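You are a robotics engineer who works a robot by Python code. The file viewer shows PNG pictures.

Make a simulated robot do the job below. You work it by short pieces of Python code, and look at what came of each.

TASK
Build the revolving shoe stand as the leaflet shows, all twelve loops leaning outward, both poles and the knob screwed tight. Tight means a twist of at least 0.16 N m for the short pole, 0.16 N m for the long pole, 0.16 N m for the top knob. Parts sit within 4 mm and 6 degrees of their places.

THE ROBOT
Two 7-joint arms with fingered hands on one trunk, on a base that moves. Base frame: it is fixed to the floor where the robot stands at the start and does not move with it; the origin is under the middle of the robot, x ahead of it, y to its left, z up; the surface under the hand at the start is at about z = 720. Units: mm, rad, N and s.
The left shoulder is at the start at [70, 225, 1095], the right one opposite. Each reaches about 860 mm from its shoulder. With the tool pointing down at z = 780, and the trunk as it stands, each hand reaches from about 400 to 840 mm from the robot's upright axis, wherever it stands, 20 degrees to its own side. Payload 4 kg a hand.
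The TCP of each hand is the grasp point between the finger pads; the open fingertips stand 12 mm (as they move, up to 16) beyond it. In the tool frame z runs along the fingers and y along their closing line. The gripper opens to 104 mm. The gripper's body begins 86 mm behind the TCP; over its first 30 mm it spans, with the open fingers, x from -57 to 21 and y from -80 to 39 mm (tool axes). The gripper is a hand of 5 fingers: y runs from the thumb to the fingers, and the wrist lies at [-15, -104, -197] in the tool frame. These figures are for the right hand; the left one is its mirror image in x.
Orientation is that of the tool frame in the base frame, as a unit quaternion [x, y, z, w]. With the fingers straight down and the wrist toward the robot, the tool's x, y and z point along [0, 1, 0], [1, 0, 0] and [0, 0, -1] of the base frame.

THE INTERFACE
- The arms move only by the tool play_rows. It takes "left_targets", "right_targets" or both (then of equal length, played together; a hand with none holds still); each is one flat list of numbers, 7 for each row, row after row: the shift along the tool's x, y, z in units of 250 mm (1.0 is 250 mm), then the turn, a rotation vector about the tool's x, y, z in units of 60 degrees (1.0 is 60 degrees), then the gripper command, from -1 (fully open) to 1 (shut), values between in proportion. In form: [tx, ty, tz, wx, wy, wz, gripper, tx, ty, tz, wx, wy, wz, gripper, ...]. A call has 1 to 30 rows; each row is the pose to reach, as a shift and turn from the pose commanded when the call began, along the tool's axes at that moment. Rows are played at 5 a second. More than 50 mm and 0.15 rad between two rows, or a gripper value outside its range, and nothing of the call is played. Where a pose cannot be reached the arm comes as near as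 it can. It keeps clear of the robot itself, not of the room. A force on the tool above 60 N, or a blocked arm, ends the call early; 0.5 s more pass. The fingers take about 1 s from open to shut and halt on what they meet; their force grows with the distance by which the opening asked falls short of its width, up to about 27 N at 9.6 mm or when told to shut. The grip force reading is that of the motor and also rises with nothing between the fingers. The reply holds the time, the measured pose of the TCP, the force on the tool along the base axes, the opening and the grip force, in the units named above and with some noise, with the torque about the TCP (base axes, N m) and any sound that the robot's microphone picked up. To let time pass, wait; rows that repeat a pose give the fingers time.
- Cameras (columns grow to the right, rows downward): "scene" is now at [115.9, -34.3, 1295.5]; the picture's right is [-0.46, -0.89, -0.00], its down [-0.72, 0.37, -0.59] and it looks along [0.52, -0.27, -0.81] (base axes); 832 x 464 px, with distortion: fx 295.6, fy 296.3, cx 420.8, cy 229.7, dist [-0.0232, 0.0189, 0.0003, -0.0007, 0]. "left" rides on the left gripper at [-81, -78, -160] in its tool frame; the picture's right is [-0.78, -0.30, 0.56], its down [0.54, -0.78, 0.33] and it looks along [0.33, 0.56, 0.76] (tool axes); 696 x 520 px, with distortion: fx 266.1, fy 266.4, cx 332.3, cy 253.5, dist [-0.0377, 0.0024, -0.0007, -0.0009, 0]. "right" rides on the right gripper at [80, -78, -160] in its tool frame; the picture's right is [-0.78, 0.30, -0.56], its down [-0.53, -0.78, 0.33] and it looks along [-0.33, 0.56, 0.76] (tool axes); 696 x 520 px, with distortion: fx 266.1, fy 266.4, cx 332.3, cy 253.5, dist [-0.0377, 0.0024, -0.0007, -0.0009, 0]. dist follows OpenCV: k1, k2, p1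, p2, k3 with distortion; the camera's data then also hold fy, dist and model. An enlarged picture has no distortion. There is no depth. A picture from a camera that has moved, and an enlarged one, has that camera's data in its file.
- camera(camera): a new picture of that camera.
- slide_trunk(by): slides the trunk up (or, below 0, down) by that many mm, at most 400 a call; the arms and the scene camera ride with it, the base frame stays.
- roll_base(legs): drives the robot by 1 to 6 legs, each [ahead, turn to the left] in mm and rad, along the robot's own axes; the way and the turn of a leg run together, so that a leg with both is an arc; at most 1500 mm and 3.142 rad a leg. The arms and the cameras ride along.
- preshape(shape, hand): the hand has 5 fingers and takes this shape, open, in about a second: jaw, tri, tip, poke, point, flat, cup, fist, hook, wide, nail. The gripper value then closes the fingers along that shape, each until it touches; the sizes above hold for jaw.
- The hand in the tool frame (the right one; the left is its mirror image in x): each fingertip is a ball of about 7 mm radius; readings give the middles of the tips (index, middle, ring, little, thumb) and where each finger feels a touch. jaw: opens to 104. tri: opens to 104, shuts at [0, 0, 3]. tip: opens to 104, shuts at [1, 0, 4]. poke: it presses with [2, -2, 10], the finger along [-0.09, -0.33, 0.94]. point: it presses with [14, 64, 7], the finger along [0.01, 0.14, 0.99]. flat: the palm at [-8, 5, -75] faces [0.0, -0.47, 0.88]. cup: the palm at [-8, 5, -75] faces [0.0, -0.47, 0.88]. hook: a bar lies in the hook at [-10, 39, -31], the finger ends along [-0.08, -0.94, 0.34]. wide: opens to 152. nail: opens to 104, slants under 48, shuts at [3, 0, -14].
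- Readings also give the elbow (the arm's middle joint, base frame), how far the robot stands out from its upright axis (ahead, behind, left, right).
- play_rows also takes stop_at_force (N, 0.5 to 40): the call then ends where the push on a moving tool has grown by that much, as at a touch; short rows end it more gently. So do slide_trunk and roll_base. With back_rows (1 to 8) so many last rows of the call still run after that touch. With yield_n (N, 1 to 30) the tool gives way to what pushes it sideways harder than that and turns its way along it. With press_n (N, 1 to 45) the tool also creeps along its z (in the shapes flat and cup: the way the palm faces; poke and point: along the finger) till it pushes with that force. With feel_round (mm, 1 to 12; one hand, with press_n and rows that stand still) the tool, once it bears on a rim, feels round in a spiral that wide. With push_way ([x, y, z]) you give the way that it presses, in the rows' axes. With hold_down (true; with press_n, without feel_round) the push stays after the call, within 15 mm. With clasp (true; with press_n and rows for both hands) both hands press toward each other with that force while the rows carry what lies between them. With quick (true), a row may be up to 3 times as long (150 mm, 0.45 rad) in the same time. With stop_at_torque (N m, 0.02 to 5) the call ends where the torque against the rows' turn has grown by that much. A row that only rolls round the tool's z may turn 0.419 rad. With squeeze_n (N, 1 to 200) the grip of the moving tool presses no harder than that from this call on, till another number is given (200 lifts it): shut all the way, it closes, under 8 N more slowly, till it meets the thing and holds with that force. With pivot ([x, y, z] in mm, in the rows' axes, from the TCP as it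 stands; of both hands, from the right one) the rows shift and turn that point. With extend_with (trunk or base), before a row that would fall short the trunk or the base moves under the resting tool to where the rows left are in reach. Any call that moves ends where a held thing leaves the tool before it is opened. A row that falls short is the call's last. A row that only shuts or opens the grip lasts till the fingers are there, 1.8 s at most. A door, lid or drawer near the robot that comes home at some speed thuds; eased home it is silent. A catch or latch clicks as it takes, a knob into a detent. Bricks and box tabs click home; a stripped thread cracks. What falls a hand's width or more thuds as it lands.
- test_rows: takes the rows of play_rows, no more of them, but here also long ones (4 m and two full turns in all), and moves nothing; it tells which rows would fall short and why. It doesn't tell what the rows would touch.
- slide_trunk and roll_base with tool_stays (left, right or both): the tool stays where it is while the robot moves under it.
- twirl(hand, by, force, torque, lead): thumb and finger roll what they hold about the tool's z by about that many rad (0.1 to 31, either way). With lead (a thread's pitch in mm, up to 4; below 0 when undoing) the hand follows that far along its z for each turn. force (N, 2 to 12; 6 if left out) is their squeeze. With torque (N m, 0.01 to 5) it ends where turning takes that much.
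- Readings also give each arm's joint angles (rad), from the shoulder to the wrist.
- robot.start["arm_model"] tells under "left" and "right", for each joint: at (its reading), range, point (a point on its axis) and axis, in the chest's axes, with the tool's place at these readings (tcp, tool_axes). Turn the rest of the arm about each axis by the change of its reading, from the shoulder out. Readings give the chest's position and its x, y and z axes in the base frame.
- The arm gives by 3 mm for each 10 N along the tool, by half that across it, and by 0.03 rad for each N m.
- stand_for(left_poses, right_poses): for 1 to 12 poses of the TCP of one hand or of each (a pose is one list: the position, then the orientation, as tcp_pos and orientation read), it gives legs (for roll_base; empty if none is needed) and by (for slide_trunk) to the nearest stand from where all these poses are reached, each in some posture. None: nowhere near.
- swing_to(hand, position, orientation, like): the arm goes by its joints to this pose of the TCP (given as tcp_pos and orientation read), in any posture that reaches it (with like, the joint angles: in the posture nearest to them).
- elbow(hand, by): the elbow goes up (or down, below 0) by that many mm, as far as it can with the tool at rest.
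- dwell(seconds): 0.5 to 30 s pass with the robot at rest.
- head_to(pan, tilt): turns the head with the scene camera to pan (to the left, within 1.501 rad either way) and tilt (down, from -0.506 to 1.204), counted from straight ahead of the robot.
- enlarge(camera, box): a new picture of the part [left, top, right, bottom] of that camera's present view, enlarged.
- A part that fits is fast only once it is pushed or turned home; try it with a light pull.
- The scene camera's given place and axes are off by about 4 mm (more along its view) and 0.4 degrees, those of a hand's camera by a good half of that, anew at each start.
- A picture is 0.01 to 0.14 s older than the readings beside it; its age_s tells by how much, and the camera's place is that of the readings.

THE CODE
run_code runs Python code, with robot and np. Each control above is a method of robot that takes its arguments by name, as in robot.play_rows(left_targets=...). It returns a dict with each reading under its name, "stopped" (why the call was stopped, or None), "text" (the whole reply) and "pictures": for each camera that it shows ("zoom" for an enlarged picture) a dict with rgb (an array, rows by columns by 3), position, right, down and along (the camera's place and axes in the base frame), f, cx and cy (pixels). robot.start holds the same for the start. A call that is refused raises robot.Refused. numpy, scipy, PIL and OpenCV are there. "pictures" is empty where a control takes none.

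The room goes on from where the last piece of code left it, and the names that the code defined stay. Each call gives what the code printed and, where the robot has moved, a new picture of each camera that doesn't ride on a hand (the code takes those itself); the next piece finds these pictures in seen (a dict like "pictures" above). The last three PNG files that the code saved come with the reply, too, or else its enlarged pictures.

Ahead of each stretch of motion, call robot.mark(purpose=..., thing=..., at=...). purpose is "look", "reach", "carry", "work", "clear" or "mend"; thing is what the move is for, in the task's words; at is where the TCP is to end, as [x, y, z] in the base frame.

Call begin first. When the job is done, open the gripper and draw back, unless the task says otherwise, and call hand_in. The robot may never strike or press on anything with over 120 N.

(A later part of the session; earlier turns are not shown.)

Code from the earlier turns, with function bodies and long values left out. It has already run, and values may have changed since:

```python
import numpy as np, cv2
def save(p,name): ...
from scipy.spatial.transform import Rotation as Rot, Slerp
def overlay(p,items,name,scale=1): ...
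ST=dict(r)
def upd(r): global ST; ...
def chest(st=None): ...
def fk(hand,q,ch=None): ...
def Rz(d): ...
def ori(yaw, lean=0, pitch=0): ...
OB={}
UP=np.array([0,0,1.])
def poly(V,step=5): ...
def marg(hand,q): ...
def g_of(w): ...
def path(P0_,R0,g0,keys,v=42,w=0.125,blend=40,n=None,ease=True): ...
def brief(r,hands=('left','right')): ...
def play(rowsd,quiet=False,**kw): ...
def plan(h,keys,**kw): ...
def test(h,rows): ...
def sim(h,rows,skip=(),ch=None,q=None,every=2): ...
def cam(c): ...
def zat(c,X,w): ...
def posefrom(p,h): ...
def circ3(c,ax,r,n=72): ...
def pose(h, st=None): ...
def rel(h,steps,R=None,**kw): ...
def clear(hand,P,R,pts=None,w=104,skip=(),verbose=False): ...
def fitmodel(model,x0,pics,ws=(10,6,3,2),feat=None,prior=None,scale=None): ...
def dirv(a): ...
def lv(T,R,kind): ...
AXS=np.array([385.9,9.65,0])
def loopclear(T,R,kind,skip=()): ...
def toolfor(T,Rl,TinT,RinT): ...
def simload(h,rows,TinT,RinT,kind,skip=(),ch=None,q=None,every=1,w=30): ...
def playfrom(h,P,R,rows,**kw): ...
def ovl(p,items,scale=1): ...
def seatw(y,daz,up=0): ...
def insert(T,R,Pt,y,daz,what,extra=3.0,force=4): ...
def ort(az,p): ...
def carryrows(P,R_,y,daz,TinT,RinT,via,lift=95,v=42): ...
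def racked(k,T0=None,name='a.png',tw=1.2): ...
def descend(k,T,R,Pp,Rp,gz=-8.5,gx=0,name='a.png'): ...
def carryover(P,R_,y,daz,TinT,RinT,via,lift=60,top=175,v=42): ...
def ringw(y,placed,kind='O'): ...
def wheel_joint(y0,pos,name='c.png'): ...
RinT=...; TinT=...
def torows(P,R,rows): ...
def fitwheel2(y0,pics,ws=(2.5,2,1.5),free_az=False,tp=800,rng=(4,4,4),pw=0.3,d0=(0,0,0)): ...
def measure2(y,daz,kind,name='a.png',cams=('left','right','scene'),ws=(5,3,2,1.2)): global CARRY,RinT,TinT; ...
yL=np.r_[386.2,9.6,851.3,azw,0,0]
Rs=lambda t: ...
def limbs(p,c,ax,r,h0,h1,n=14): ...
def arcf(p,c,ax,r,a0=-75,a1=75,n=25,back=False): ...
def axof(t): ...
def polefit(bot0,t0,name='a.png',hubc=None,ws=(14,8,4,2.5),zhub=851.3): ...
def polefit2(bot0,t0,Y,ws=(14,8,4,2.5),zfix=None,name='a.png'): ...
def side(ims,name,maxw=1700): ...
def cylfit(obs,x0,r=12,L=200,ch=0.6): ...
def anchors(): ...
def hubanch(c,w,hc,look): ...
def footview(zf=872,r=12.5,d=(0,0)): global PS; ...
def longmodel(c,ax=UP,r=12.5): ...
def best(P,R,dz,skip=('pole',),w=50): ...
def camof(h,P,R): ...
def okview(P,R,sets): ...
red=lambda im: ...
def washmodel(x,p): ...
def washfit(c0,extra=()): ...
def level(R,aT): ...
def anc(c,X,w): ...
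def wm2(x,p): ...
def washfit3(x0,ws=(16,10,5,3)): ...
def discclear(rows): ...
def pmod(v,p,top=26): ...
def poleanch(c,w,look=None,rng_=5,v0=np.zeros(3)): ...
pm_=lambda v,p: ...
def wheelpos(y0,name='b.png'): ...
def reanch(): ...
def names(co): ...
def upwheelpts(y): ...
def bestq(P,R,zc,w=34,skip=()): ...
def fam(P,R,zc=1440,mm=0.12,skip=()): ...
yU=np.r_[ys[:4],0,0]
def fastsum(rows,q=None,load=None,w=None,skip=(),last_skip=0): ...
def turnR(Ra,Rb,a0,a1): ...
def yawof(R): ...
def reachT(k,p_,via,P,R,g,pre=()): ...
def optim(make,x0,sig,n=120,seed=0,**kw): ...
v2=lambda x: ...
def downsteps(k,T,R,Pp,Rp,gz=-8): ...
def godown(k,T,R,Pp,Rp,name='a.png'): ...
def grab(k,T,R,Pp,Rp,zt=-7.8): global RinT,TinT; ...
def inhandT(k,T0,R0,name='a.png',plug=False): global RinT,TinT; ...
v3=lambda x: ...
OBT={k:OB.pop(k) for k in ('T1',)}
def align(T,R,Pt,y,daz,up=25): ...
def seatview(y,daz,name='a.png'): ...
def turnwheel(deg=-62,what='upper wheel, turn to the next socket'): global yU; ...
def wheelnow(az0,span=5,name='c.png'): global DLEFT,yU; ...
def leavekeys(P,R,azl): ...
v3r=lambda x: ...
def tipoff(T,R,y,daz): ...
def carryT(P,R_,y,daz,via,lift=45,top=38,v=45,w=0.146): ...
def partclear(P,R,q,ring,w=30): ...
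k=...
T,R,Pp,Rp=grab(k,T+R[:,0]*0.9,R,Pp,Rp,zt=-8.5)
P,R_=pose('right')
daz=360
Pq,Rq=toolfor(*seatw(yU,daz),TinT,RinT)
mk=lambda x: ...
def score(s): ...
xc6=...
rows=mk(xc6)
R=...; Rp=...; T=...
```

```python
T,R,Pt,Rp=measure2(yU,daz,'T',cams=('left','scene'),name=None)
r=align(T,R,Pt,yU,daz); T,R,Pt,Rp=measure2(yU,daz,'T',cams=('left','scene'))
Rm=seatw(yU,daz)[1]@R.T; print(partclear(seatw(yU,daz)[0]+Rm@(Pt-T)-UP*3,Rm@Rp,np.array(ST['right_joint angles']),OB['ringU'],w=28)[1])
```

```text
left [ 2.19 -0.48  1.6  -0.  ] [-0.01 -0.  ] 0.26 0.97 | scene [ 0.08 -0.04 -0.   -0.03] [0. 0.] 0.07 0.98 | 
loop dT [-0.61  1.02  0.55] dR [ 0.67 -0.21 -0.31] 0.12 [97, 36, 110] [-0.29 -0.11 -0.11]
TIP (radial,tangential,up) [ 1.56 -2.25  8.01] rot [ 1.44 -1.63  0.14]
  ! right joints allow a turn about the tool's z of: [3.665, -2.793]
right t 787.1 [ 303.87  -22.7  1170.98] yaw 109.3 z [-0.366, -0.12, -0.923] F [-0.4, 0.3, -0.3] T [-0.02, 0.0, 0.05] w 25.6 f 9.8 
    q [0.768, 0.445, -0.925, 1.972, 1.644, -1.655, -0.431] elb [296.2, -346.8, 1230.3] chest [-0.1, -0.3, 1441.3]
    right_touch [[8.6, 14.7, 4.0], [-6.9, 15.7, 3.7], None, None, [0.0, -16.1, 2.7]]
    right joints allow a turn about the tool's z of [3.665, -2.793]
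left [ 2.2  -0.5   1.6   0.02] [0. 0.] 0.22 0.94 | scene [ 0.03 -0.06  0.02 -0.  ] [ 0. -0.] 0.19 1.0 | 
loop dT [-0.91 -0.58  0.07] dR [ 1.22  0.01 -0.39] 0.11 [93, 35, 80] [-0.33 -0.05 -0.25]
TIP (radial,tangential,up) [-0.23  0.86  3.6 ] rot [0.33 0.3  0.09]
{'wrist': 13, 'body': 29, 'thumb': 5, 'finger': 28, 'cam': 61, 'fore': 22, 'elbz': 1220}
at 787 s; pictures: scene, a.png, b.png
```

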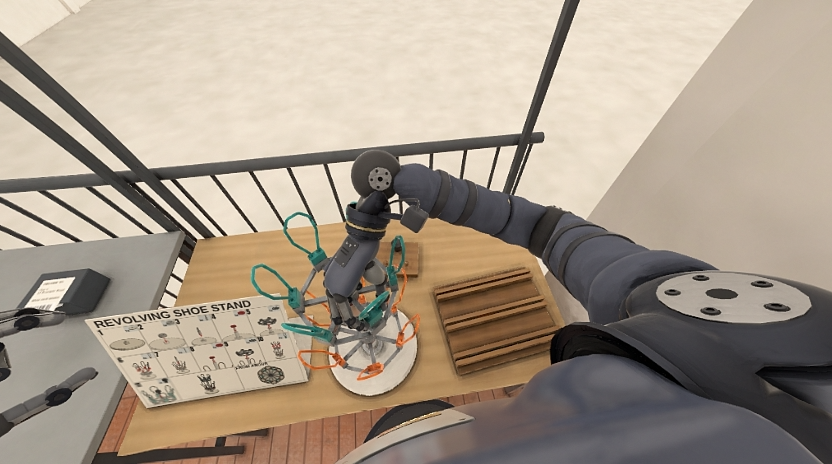

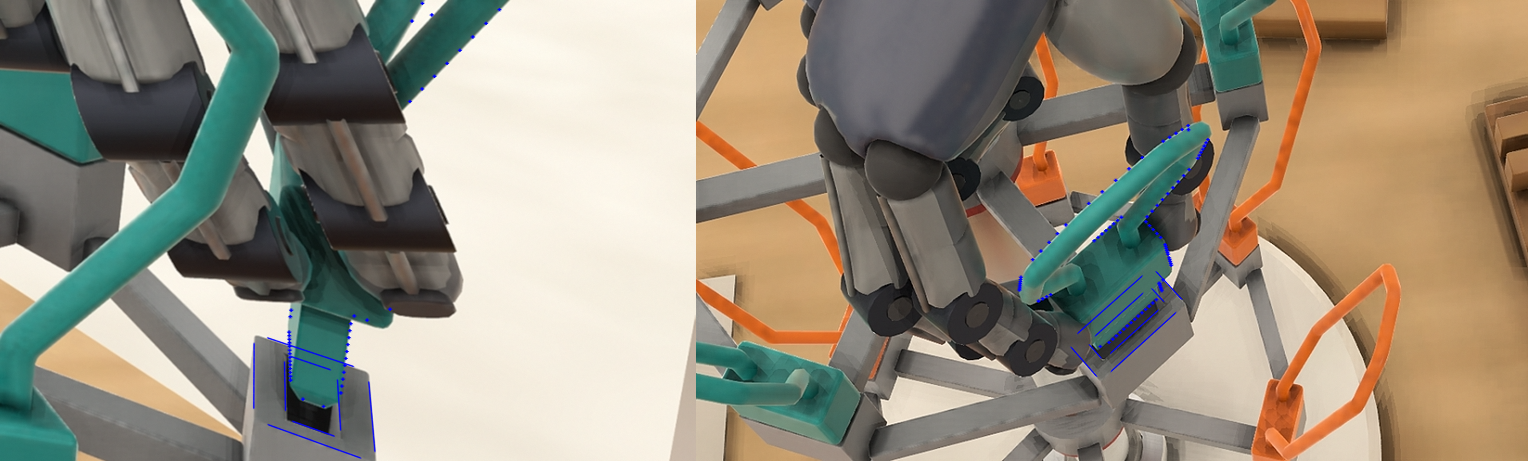

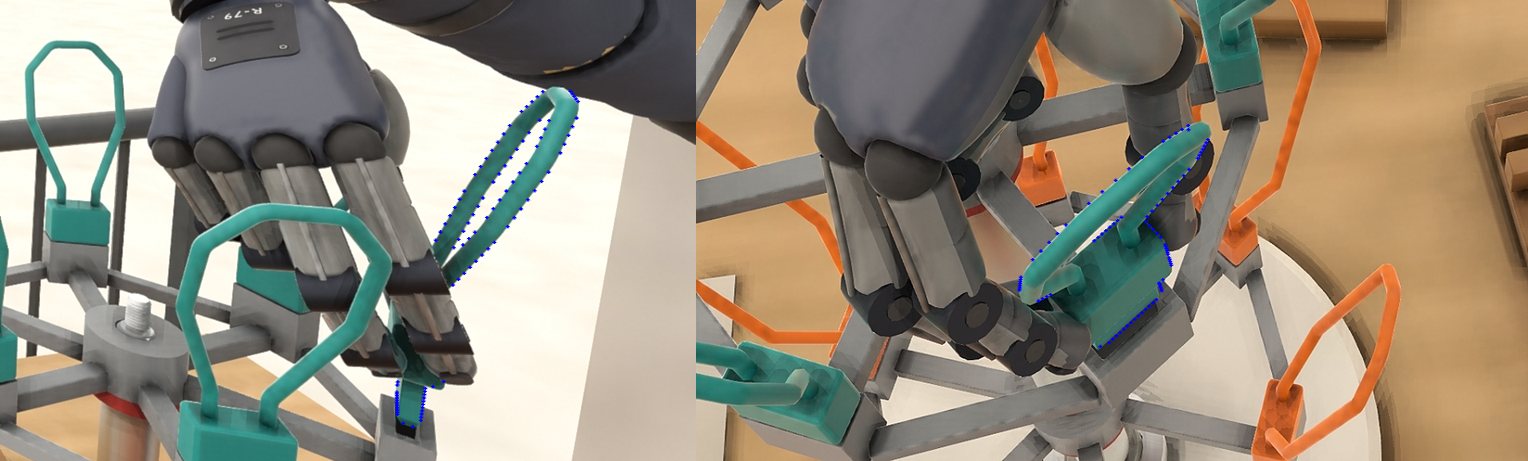

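```python
r=insert(T,R,Pt,yU,daz,'teal loop 6 into its socket',extra=4.5,force=3); seatview(yU,daz); save(zat('scene',yU[:3]+UP*30,190),'b.png')
```

```text
! right joints allow a turn about the tool's z of: [3.665, -2.618]
right t 789.3 [ 303.65  -21.55 1143.67] yaw 109.3 z [-0.372, -0.117, -0.921] F [-0.6, 0.1, 2.4] T [-0.01, 0.0, 0.01] w 25.4 f 9.9 
    q [0.721, 0.454, -0.949, 1.937, 1.604, -1.625, -0.496] elb [282.8, -352.4, 1219.2] chest [-0.7, 0.4, 1442.9]
    right_touch [[7.6, 15.1, 2.9], [-6.9, 16.0, 3.7], None, None, [0.4, -16.4, 3.6]]
    right joints allow a turn about the tool's z of [3.665, -2.618]
at 789 s; pictures: scene, a.png, b.png
```

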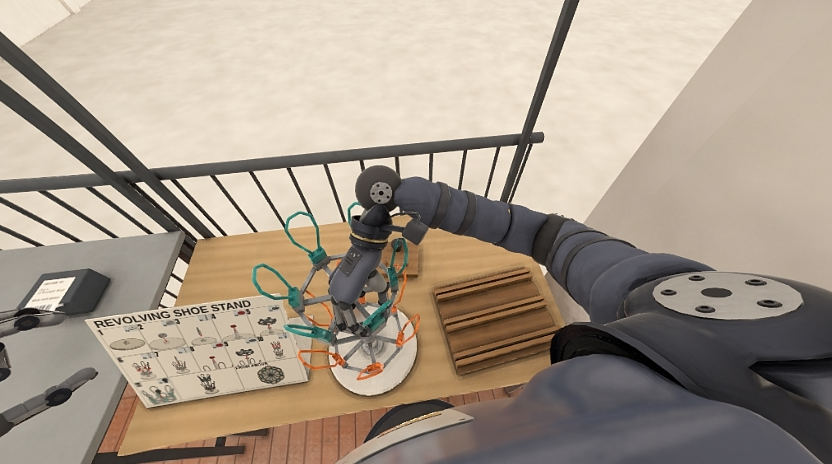

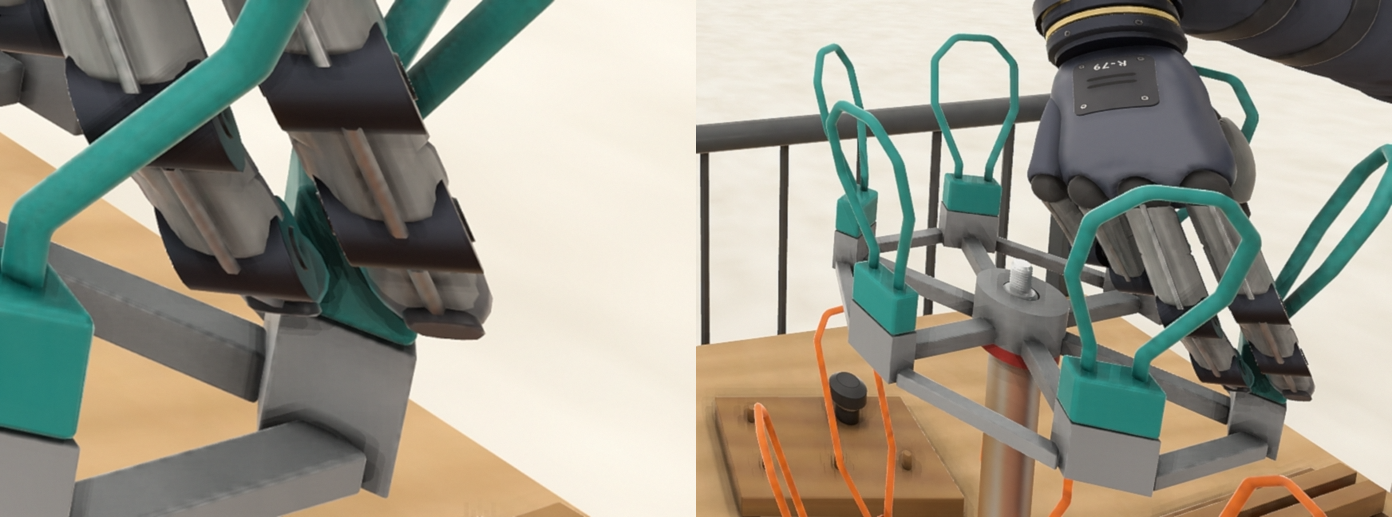

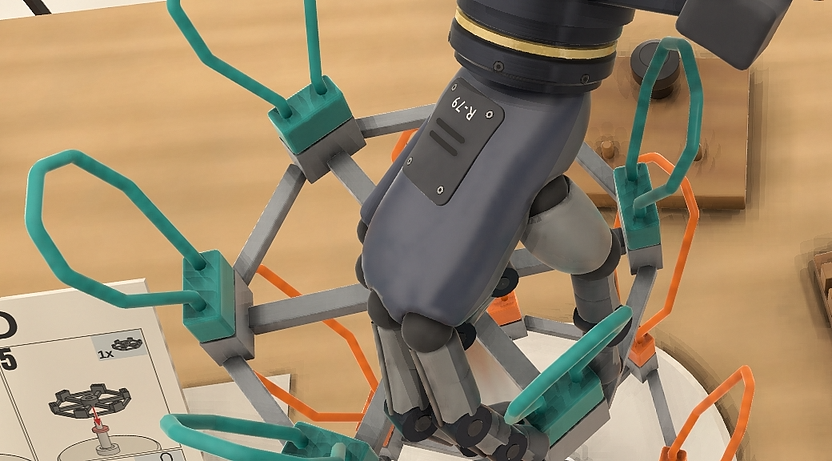

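```python
placedU=[0,60,120,180,240,300]; FULL=[0,1,2,3,4,5]; OB['ringU']=ringw(yU,placedU,'T')
ps=zat('scene',yL[:3]+UP*40,150)
def loopsview(p,y,kind): 
    out=[]
    for a in range(0,360,60):
        T_,R_=seatw(y,a); out.append(poly(lv(T_,Rot.from_rotvec(R_[:,1]*np.radians(1.0)).as_matrix()@R_,kind)))
    return out
overlay(ps,loopsview(ps,yL,'O'),'a.png',2); print(yU,yL)
KN=np.array([667.9,-173.8,789.7]); cp,cR=chest()
for zc in (1200,1230,1260,1290):
    print(zc,'pick',[(yw,(lambda b:(b[0][0],b[0][1]) if b else None)(bestq(KN-UP*8,ori(yw),zc,skip=('knob',)))) for yw in (-20,0,20,40,60)])
    for z in (1305,1165): print('   ',z,[(yw,(lambda b:b[0][0] if b else None)(bestq(np.r_[AXS[:2],z],ori(yw),zc,skip=('pole',)))) for yw in (-30,0,30,60,90,120,150,180,210,240,270)])
```

```text
[ 386.71   10.39 1126.3  -158.58    0.      0.  ] [ 386.2     9.6   851.3  -125.12    0.      0.  ]
1200 pick [(-20, (0.57, (65, 'ring', 'fore'))), (0, (0.65, (64, 'ring', 'cam'))), (20, (0.68, (69, 'ring', 'cam'))), (40, (0.67, (82, 'ring', 'cam'))), (60, (0.59, (117, 'ring', 'cam')))]
    1305 [(-30, 0.23), (0, 0.38), (30, 0.56), (60, 0.63), (90, 0.59), (120, 0.49), (150, 0.26), (180, None), (210, None), (240, None), (270, None)]
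    1165 [(-30, 0.25), (0, 0.38), (30, 0.32), (60, 0.39), (90, 0.55), (120, 0.59), (150, 0.44), (180, 0.24), (210, 0.09), (240, None), (270, None)]
1230 pick [(-20, (0.53, (62, 'ring', 'fore'))), (0, (0.61, (64, 'ring', 'cam'))), (20, (0.65, (69, 'ring', 'cam'))), (40, (0.62, (82, 'ring', 'cam'))), (60, (0.53, (117, 'ring', 'cam')))]
    1305 [(-30, 0.26), (0, 0.4), (30, 0.57), (60, 0.63), (90, 0.61), (120, 0.52), (150, 0.32), (180, 0.04), (210, None), (240, None), (270, None)]
    1165 [(-30, 0.23), (0, 0.33), (30, 0.27), (60, 0.34), (90, 0.5), (120, 0.61), (150, 0.45), (180, 0.27), (210, 0.1), (240, 0.04), (270, 0.04)]
1260 pick [(-20, (0.49, (59, 'ring', 'fore'))), (0, (0.57, (64, 'ring', 'cam'))), (20, (0.6, (69, 'ring', 'cam'))), (40, (0.57, (82, 'ring', 'cam'))), (60, (0.45, (117, 'ring', 'cam')))]
    1305 [(-30, 0.25), (0, 0.43), (30, 0.49), (60, 0.56), (90, 0.64), (120, 0.55), (150, 0.36), (180, 0.12), (210, None), (240, None), (270, None)]
    1165 [(-30, 0.23), (0, 0.29), (30, 0.23), (60, 0.3), (90, 0.47), (120, 0.61), (150, 0.46), (180, 0.28), (210, 0.13), (240, 0.04), (270, None)]
1290 pick [(-20, (0.44, (55, 'ring', 'fore'))), (0, (0.52, (64, 'ring', 'cam'))), (20, (0.54, (69, 'ring', 'cam'))), (40, (0.5, (82, 'ring', 'cam'))), (60, (0.23, (114, 'ring', 'fore')))]
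    1305 [(-30, 0.26), (0, 0.44), (30, 0.42), (60, 0.49), (90, 0.64), (120, 0.57), (150, 0.4), (180, 0.18), (210, None), (240, None), (270, None)]
    1165 [(-30, 0.2), (0, 0.26), (30, 0.2), (60, 0.27), (90, 0.44), (120, 0.62), (150, 0.46), (180, 0.3), (210, 0.14), (240, 0.06), (270, 0.05)]
at 789 s; pictures: a.png
```

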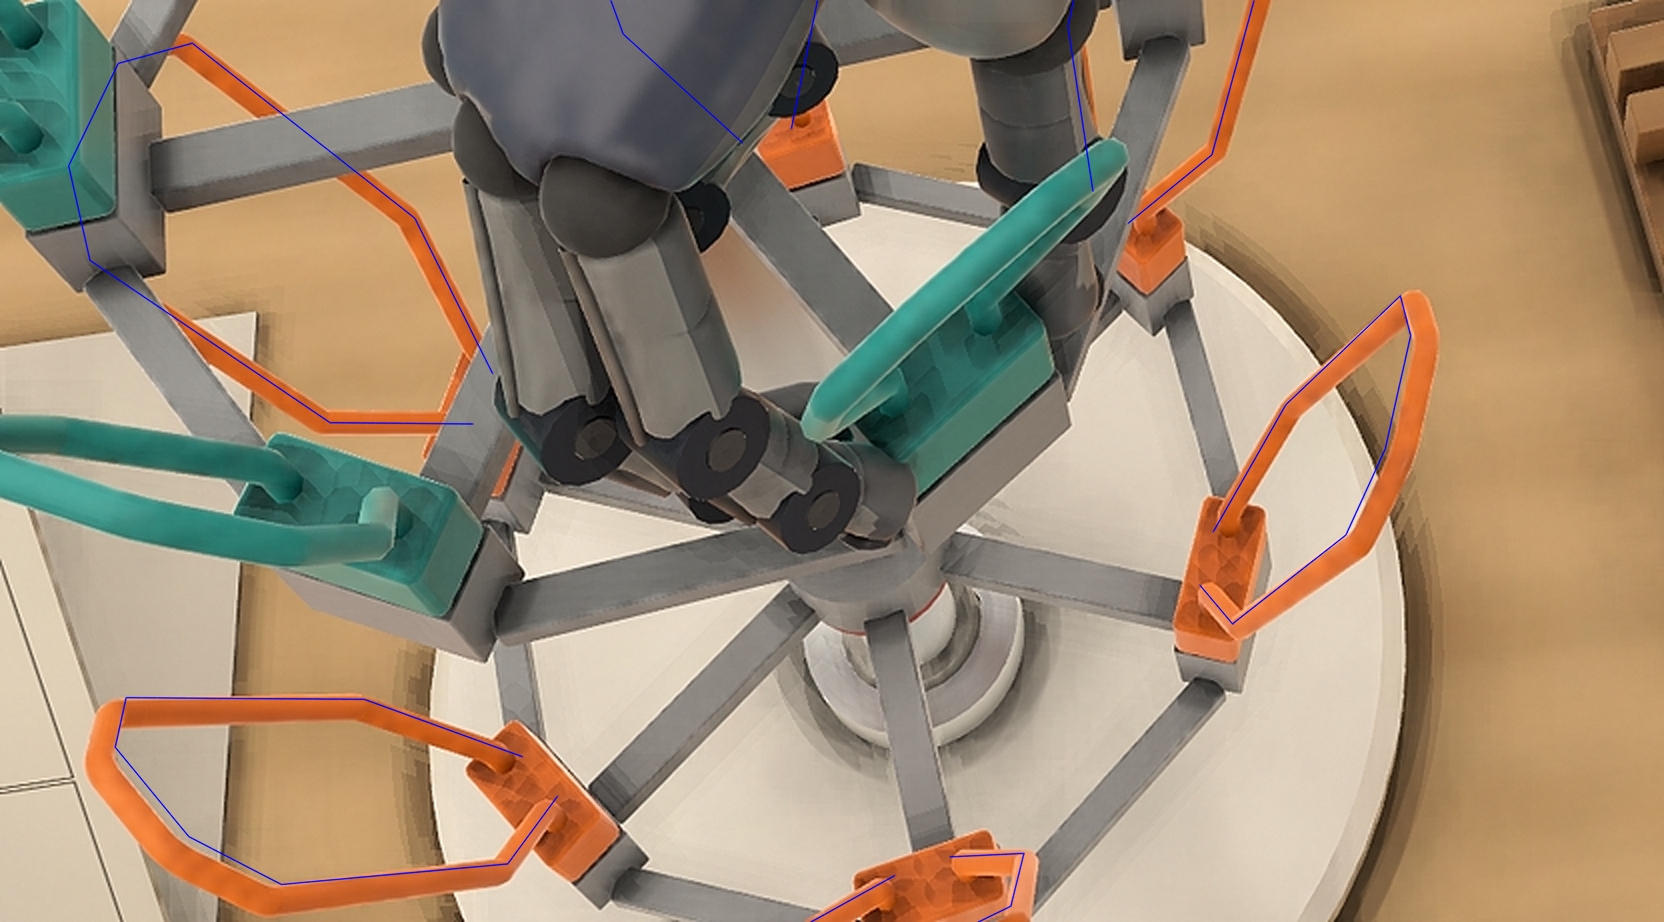

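```python
P,R=pose('right'); c_=np.r_[yU[:2],0]; a=3.5
P1,R1=c_+Rz(a)@(P-c_),Rz(a)@R; y1=yU+np.r_[0,0,0,a,0,0]; OB['ringU']=ringw(y1,placedU,'T'); OB['wheelU']=upwheelpts(y1)
xo=dirv(y1[3]); Rk=ori(35); Rs=turnR(R1,Rk,yawof(R1),35)
keys=[(P1+UP*14-xo*5,R1,g_of(44),8),(P1+UP*50-xo*26,R1,g_of(48),22),(np.array([365,-10,1290.]),Rs(0.15),g_of(52),50),(np.array([520,-100,1290.]),Rs(0.6),g_of(58),80),(np.array([655,-165,1100.]),Rk,g_of(60))]
rows=path(P1,R1,g_of(40),keys,v=44,w=0.135)
q=np.array(ST['right_joint angles']); nb=ringw(y1,[60,120,180,240,300],'T'); own=ringw(y1,[0],'T')
for p_,r_,g_ in [(P1,R1,g_of(40))]+rows:
    q,o=partclear(p_,r_,q,nb,w=52*(1-g_)); o2=partclear(p_,r_,q,own,w=52*(1-g_))[1]; print(p_.round(),o,'own',min(o2['thumb'],o2['finger'],o2['body']),round(marg('right',q),2))
print(fastsum(rows,first_skip=4)); t_=test('right',rows)
pts=fk('right',q)[2]; print([clear('right',rows[-1][0]-UP*d,Rk,pts-UP*d,60)[:2] for d in (60,120,180)])
PLc,RLc=pose('left'); pts=fk('left',ST['left_joint angles'])[2]; print([clear('left',PLc-UP*d,RLc,pts-UP*d,60)[:2] for d in (60,120,180)])
```

```text
[ 306.  -27. 1144.] {'wrist': 15, 'body': 31, 'thumb': 5, 'finger': 25, 'cam': 62, 'fore': 23, 'elbz': 1225} own 3 0.35
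[ 310.  -25. 1157.] {'wrist': 23, 'body': 39, 'thumb': 11, 'finger': 25, 'cam': 72, 'fore': 32, 'elbz': 1230} own 4 0.33
[ 322.  -19. 1181.] {'wrist': 45, 'body': 54, 'thumb': 25, 'finger': 31, 'cam': 93, 'fore': 48, 'elbz': 1240} own 13 0.3
[ 338.  -14. 1218.] {'wrist': 74, 'body': 74, 'thumb': 37, 'finger': 42, 'cam': 129, 'fore': 76, 'elbz': 1257} own 37 0.28
[ 353.  -12. 1256.] {'wrist': 106, 'body': 101, 'thumb': 50, 'finger': 63, 'cam': 166, 'fore': 104, 'elbz': 1275} own 61 0.29
[ 373.  -17. 1281.] {'wrist': 129, 'body': 112, 'thumb': 55, 'finger': 90, 'cam': 190, 'fore': 128, 'elbz': 1291} own 87 0.29
[ 401.  -31. 1290.] {'wrist': 139, 'body': 112, 'thumb': 53, 'finger': 88, 'cam': 198, 'fore': 148, 'elbz': 1299} own 112 0.31
[ 431.  -49. 1290.] {'wrist': 145, 'body': 105, 'thumb': 54, 'finger': 61, 'cam': 198, 'fore': 165, 'elbz': 1304} own 137 0.34
[ 462.  -66. 1290.] {'wrist': 154, 'body': 111, 'thumb': 51, 'finger': 35, 'cam': 199, 'fore': 181, 'elbz': 1309} own 165 0.37
[ 492.  -83. 1285.] {'wrist': 161, 'body': 115, 'thumb': 55, 'finger': 31, 'cam': 196, 'fore': 192, 'elbz': 1311} own 191 0.41
[ 520.  -99. 1272.] {'wrist': 162, 'body': 112, 'thumb': 65, 'finger': 38, 'cam': 185, 'fore': 196, 'elbz': 1309} own 214 0.46
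[ 545. -112. 1251.] {'wrist': 157, 'body': 110, 'thumb': 81, 'finger': 61, 'cam': 169, 'fore': 194, 'elbz': 1303} own 234 0.53
[ 569. -124. 1221.] {'wrist': 148, 'body': 111, 'thumb': 103, 'finger': 93, 'cam': 143, 'fore': 186, 'elbz': 1294} own 253 0.61
[ 592. -135. 1188.] {'wrist': 142, 'body': 122, 'thumb': 119, 'finger': 124, 'cam': 115, 'fore': 177, 'elbz': 1285} own 270 0.69
[ 615. -146. 1156.] {'wrist': 143, 'body': 137, 'thumb': 136, 'finger': 149, 'cam': 91, 'fore': 169, 'elbz': 1276} own 285 0.68
[ 635. -155. 1128.] {'wrist': 149, 'body': 148, 'thumb': 151, 'finger': 174, 'cam': 80, 'fore': 163, 'elbz': 1268} own 299 0.65
[ 648. -162. 1109.] {'wrist': 155, 'body': 157, 'thumb': 162, 'finger': 192, 'cam': 77, 'fore': 159, 'elbz': 1263} own 307 0.63
[ 655. -165. 1100.] {'wrist': 158, 'body': 162, 'thumb': 169, 'finger': 201, 'cam': 76, 'fore': 158, 'elbz': 1261} own 312 0.62
{'pen': 0.0, 'L': 543, 'n': 17, 'err': np.float64(0.0), 'marg': 0.28, 'hand': (31, 'ringU', 'finger', 8), 'load': (999,), 'dq': np.float64(0.1), 'q': array([ 0.85,  0.53, -0.79,  1.34,  0.95, -1.08, -0.11]), 'elb': array([ 302., -376., 1261.])}
every row is in reach
right fingertips at the last pose, as now bent (base frame): [[666.0, -148.0, 1095.0], [677.0, -163.0, 1096.0], [666.0, -189.0, 1164.0], [671.0, -200.0, 1169.0], [638.0, -179.0, 1096.0]]
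[[(67, 'ringU', 'cam'), (120, 'wheelU', 'cam')], [(82, 'ringU', 'cam'), (93, 'wheelU', 'cam')], [(87, 'ring', 'cam'), (88, 'ringU', 'cam')]]
[[(155, 'ringU', 'finger'), (207, 'wheelU', 'thumb')], [(156, 'ringU', 'finger'), (191, 'wheelU', 'thumb')], [(164, 'ring', 'thumb'), (172, 'ringU', 'finger')]]
at 789 s; pictures: scene
```

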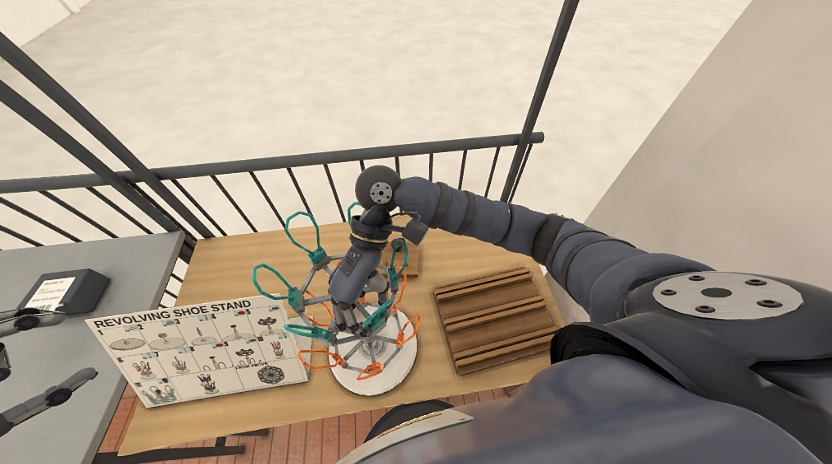

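```python
keys[2]=(np.array([365,-10,1300.]),)+keys[2][1:]; keys[3]=(np.array([525,-100,1300.]),)+keys[3][1:]
rows=path(P1,R1,g_of(40),keys,v=44,w=0.135)
robot.mark(purpose='work',thing='upper wheel, set 30 degrees to the lower one',at=[float(v) for v in P1])
r=playfrom('right',P,R,[(c_+Rz(b)@(P-c_),Rz(b)@R,1) for b in (1.2,2.6,3.5,3.5)])
robot.mark(purpose='reach',thing='top knob',at=[667.9,-173.8,781])
r=playfrom('right',P1,R1,[(P1,R1,g_of(34)),(P1,R1,g_of(39))]+rows)
if not r['stopped']:
    side([zat('scene',yU[:3]+UP*30,210)['rgb'],zat('left',yU[:3]+UP*30,270)['rgb']],'a.png')
    pk1=zat('right',KN-UP*20,70); pk2=zat('scene',KN-UP*20,40); pk3=zat('left',KN-UP*20,40)
    side([pk1['rgb'],pk2['rgb'],pk3['rgb']],'b.png')
```

```text
! right joints allow a turn about the tool's z of: [3.665, -2.618]
right t 790.2 [ 305.18  -26.25 1143.68] yaw 112.2 z [-0.367, -0.137, -0.92] F [-0.9, 0.4, 1.8] T [-0.02, 0.03, 0.01] w 25.4 f 9.5 
    q [0.735, 0.447, -0.956, 1.915, 1.625, -1.655, -0.543] elb [285.2, -349.0, 1224.3] chest [-0.4, 0.5, 1442.8]
    right_touch [[8.6, 14.7, 3.5], [-7.0, 15.4, 4.9], None, None, [0.6, -16.1, 2.1]]
    right joints allow a turn about the tool's z of [3.665, -2.618]
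  ! right joints allow a turn about the tool's z of: [2.443, -1.047]
right t 795.7 [ 656.26 -167.12 1100.81] yaw 34.9 z [0.002, -0.004, -1.0] F [0.1, 0.0, 0.6] T [0.02, -0.01, -0.02] w 60.0 f 0.0 
    q [0.864, 0.545, -0.806, 1.347, 0.965, -1.08, -0.093] elb [304.2, -379.0, 1260.0] chest [0.3, -0.0, 1441.2]
    right joints allow a turn about the tool's z of [2.443, -1.047]
at 796 s; pictures: scene, a.png, b.png
```

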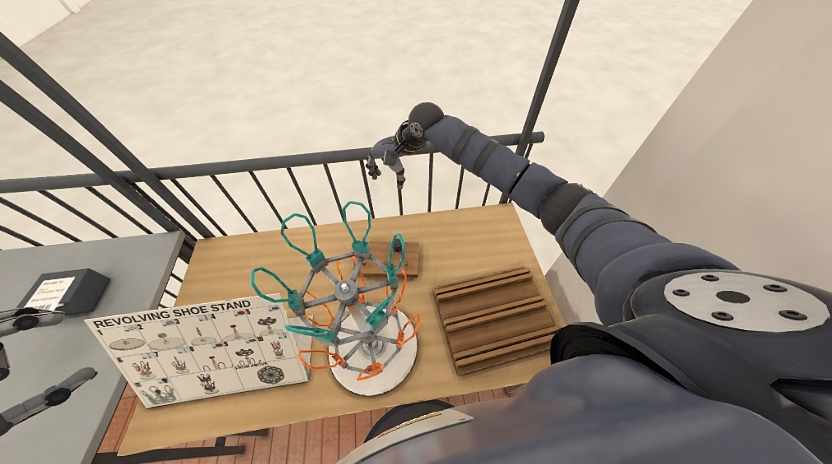

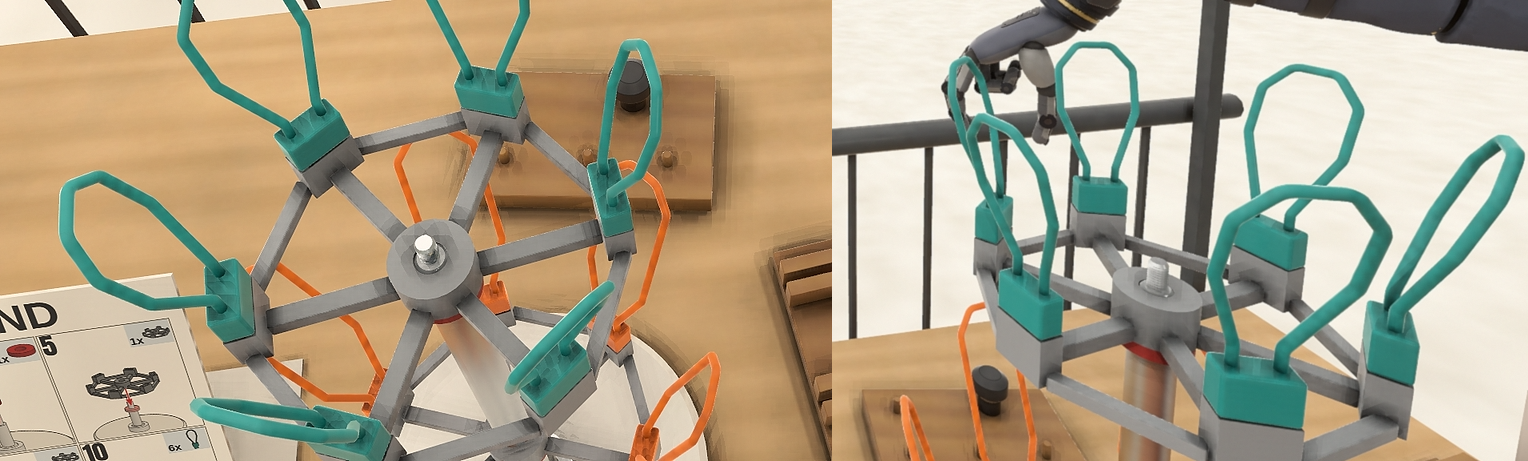

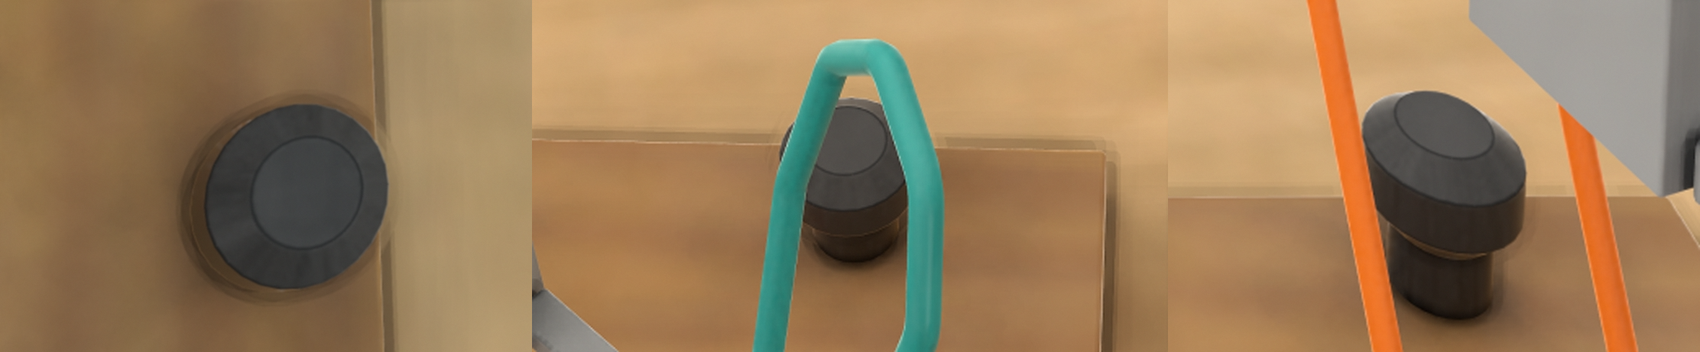

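```python
def knobmodel(x,p,sh):
    ax=axof(x[3:5]); c=x[:3]; rt,rh,h1,h2,rs,H=sh
    return [circ3(c,ax,rt),arcf(p,c-ax*h1,ax,rh,-180,180,60),arcf(p,c-ax*h2,ax,rh,-70,70),arcf(p,c-ax*H,ax,rs,-70,70)]+limbs(p,c,ax,rs,-H+1,-H+9,6)
ksh=np.array([12,20,7,22,13,47.2])
def km(v,p):
    d=v[9:12] if p['cam']=='left' else v[12:15] if p['cam']=='right' else 0
    m=knobmodel(np.r_[v[:3]+d,0,0],p,v[3:9]); return m[:2] if p['cam']=='right' else m
v,res,fr=fitmodel(km,np.r_[KN,ksh,2,-1,2,2,-1,0],[pk1,pk2,pk3],ws=(14,8,4,2.5),prior=lambda v:np.r_[(v[9:]-[2,-1,2,2,-1,0])*0.7,(v[2]-v[8]-742.5)*3])
print(v.round(2),res,fr); side([ovl(p,km(v,p)) for p in (pk1,pk2,pk3)],'a.png')
r=upd(robot.slide_trunk(by=-180)); brief(r,['right'])
rows=plan('right',[(np.r_[KN[:2],822],ori(35),g_of(62))],v=36); sim('right',rows); r=play({'right':rows})
pk=zat('right',KN-UP*10,170); overlay(pk,knobmodel(np.r_[v[:3],0,0],pk,v[3:9]),'b.png',1)
```

```text
[ 667.45 -173.97  790.48   11.83   19.64    7.24   21.86   12.78   47.98    4.09   -6.37   -4.08    2.52   -1.64    0.47] 0.4434068904621373 0.7873831775700935
right t 798.4 [ 655.62 -167.92  922.23] yaw 34.9 z [0.001, -0.003, -1.0] F [-0.1, -0.7, -0.1] T [0.03, -0.03, -0.02] w 60.0 f 0.1 
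    q [0.864, 0.546, -0.806, 1.347, 0.967, -1.08, -0.094] elb [305.2, -382.2, 1084.7] chest [0.1, 0.2, 1262.2]
0 [ 657. -169.  910.] e0 [ 0.85  0.54 -0.81  1.32  0.97 -1.05 -0.11] [ 302. -378. 1081.] [(83, 'ring', 'cam'), (92, 'wheelU', 'cam')]
2 [ 664. -172.  854.] e0 [ 0.81  0.48 -0.82  1.17  0.98 -0.93 -0.21] [ 300. -362. 1066.] [(53, 'knob', 'finger'), (67, 'ring', 'cam')]
4 [ 668. -174.  822.] e0 [ 0.79  0.44 -0.83  1.06  1.   -0.86 -0.29] [ 301. -350. 1059.] [(26, 'knob', 'finger'), (68, 'ring', 'cam')]
  ! right joints allow a turn about the tool's z of: [1.92, -0.698]
right t 799.9 [ 669.74 -171.63  820.94] yaw 34.9 z [-0.002, -0.002, -1.0] F [0.1, -0.7, 0.5] T [-0.02, -0.02, -0.01] w 62.7 f 0.0 
    q [0.796, 0.433, -0.82, 1.044, 0.99, -0.862, -0.298] elb [301.6, -347.8, 1060.8] chest [0.5, 0.3, 1262.2]
    right joints allow a turn about the tool's z of [1.92, -0.698]
at 800 s; pictures: scene, a.png, b.png
```

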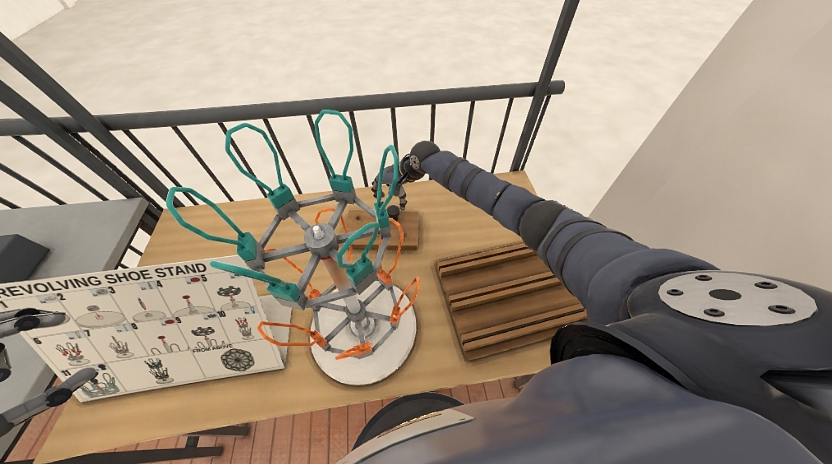

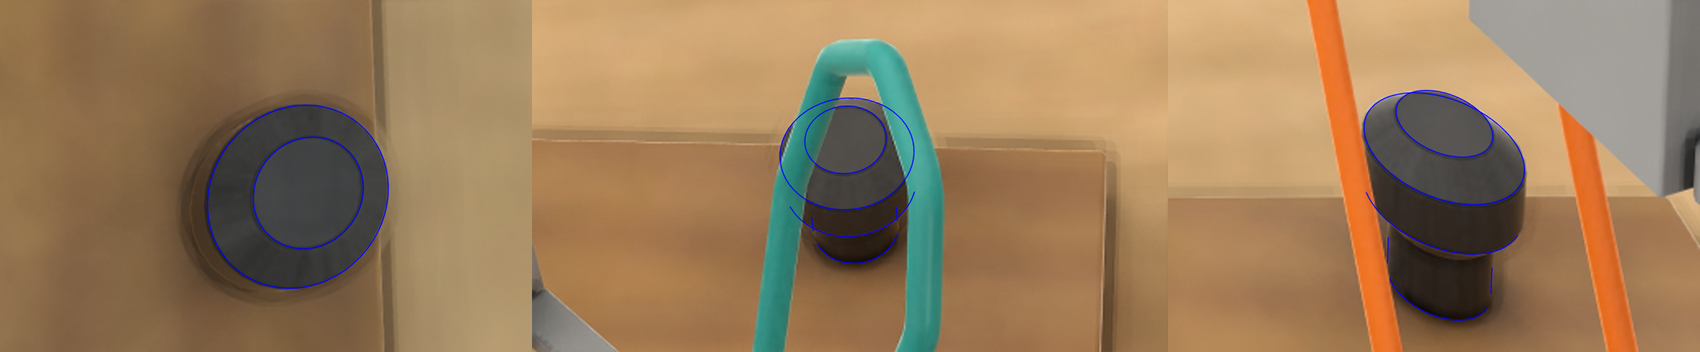

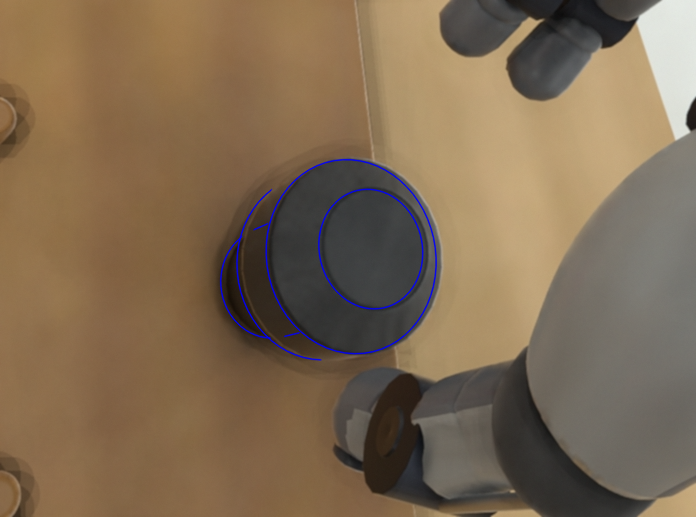

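```python
ksh=np.array([12,20,7.3,22,13,48.])
def knobR(c0,free=False,name=None,zw=1.0):
    p=zat('right',c0-UP*14,170); Pc,Rc=posefrom(cam('right'),'right')
    def mod(x,p):
        ax=axof(x[3:5]); c=x[:3]; rt,rh,h1,h2,rs,H=ksh
        return [circ3(c,ax,rt),arcf(p,c-ax*h1,ax,rh,-60,60,30),arcf(p,c-ax*h1,ax,rh,-50,50,30,back=True),arcf(p,c-ax*h2,ax,rh,-55,55),arcf(p,c-ax*H,ax,rs,-50,50)]
    x,res,fr=fitmodel(mod,np.r_[c0,0,0],[p],ws=(14,8,4,2.5),scale=[1,1,1,.01,.01],prior=lambda x:np.r_[x[3:]*(5 if free else 900),np.repeat((x[2]-c0[2])*zw,3)])
    print('knob',x[:3].round(2),np.degrees(x[3:]).round(1),round(res,2),round(fr,2),'in tool',(Rc.T@(x[:3]-Pc)).round(2))
    if name: overlay(p,mod(x,p),name,1)
    return x,Pc,Rc
xk,Pc,Rc=knobR(np.array([667.6,-174,790.5]))
d=xk[:3]-UP*11-Pc; print(d)
r=rel('right',[(d*[a_,a_,f],g_of(w)) for a_,f,w in((0.6,0.15,62),(1,0.42,62),(1,0.7,60),(1,0.9,57),(1,1,54))],stop_at_force=4)
xk,Pc,Rc=knobR(xk[:3],name='a.png')
```

```text
knob [ 669.85 -174.68  788.48] [ 0.3 -0. ] 0.46 0.74 in tool [-2.16 -1.15 32.3 ]
[  0.22  -2.5  -43.3 ]
  ! right joints allow a turn about the tool's z of: [1.92, -0.524]
right t 802.1 [ 668.94 -175.76  779.  ] yaw 35.0 z [-0.001, -0.003, -1.0] F [0.2, -0.6, 0.3] T [-0.01, 0.0, -0.01] w 50.6 f 0.1 
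    q [0.773, 0.38, -0.817, 0.902, 1.023, -0.771, -0.408] elb [301.5, -328.5, 1047.4] chest [0.4, 0.3, 1262.2]
    right joints allow a turn about the tool's z of [1.92, -0.524]
knob [ 668.87 -175.99  789.81] [ 0.4 -0. ] 0.46 0.76 in tool [  0.03   1.06 -10.29]
at 802 s; pictures: scene, a.png
```

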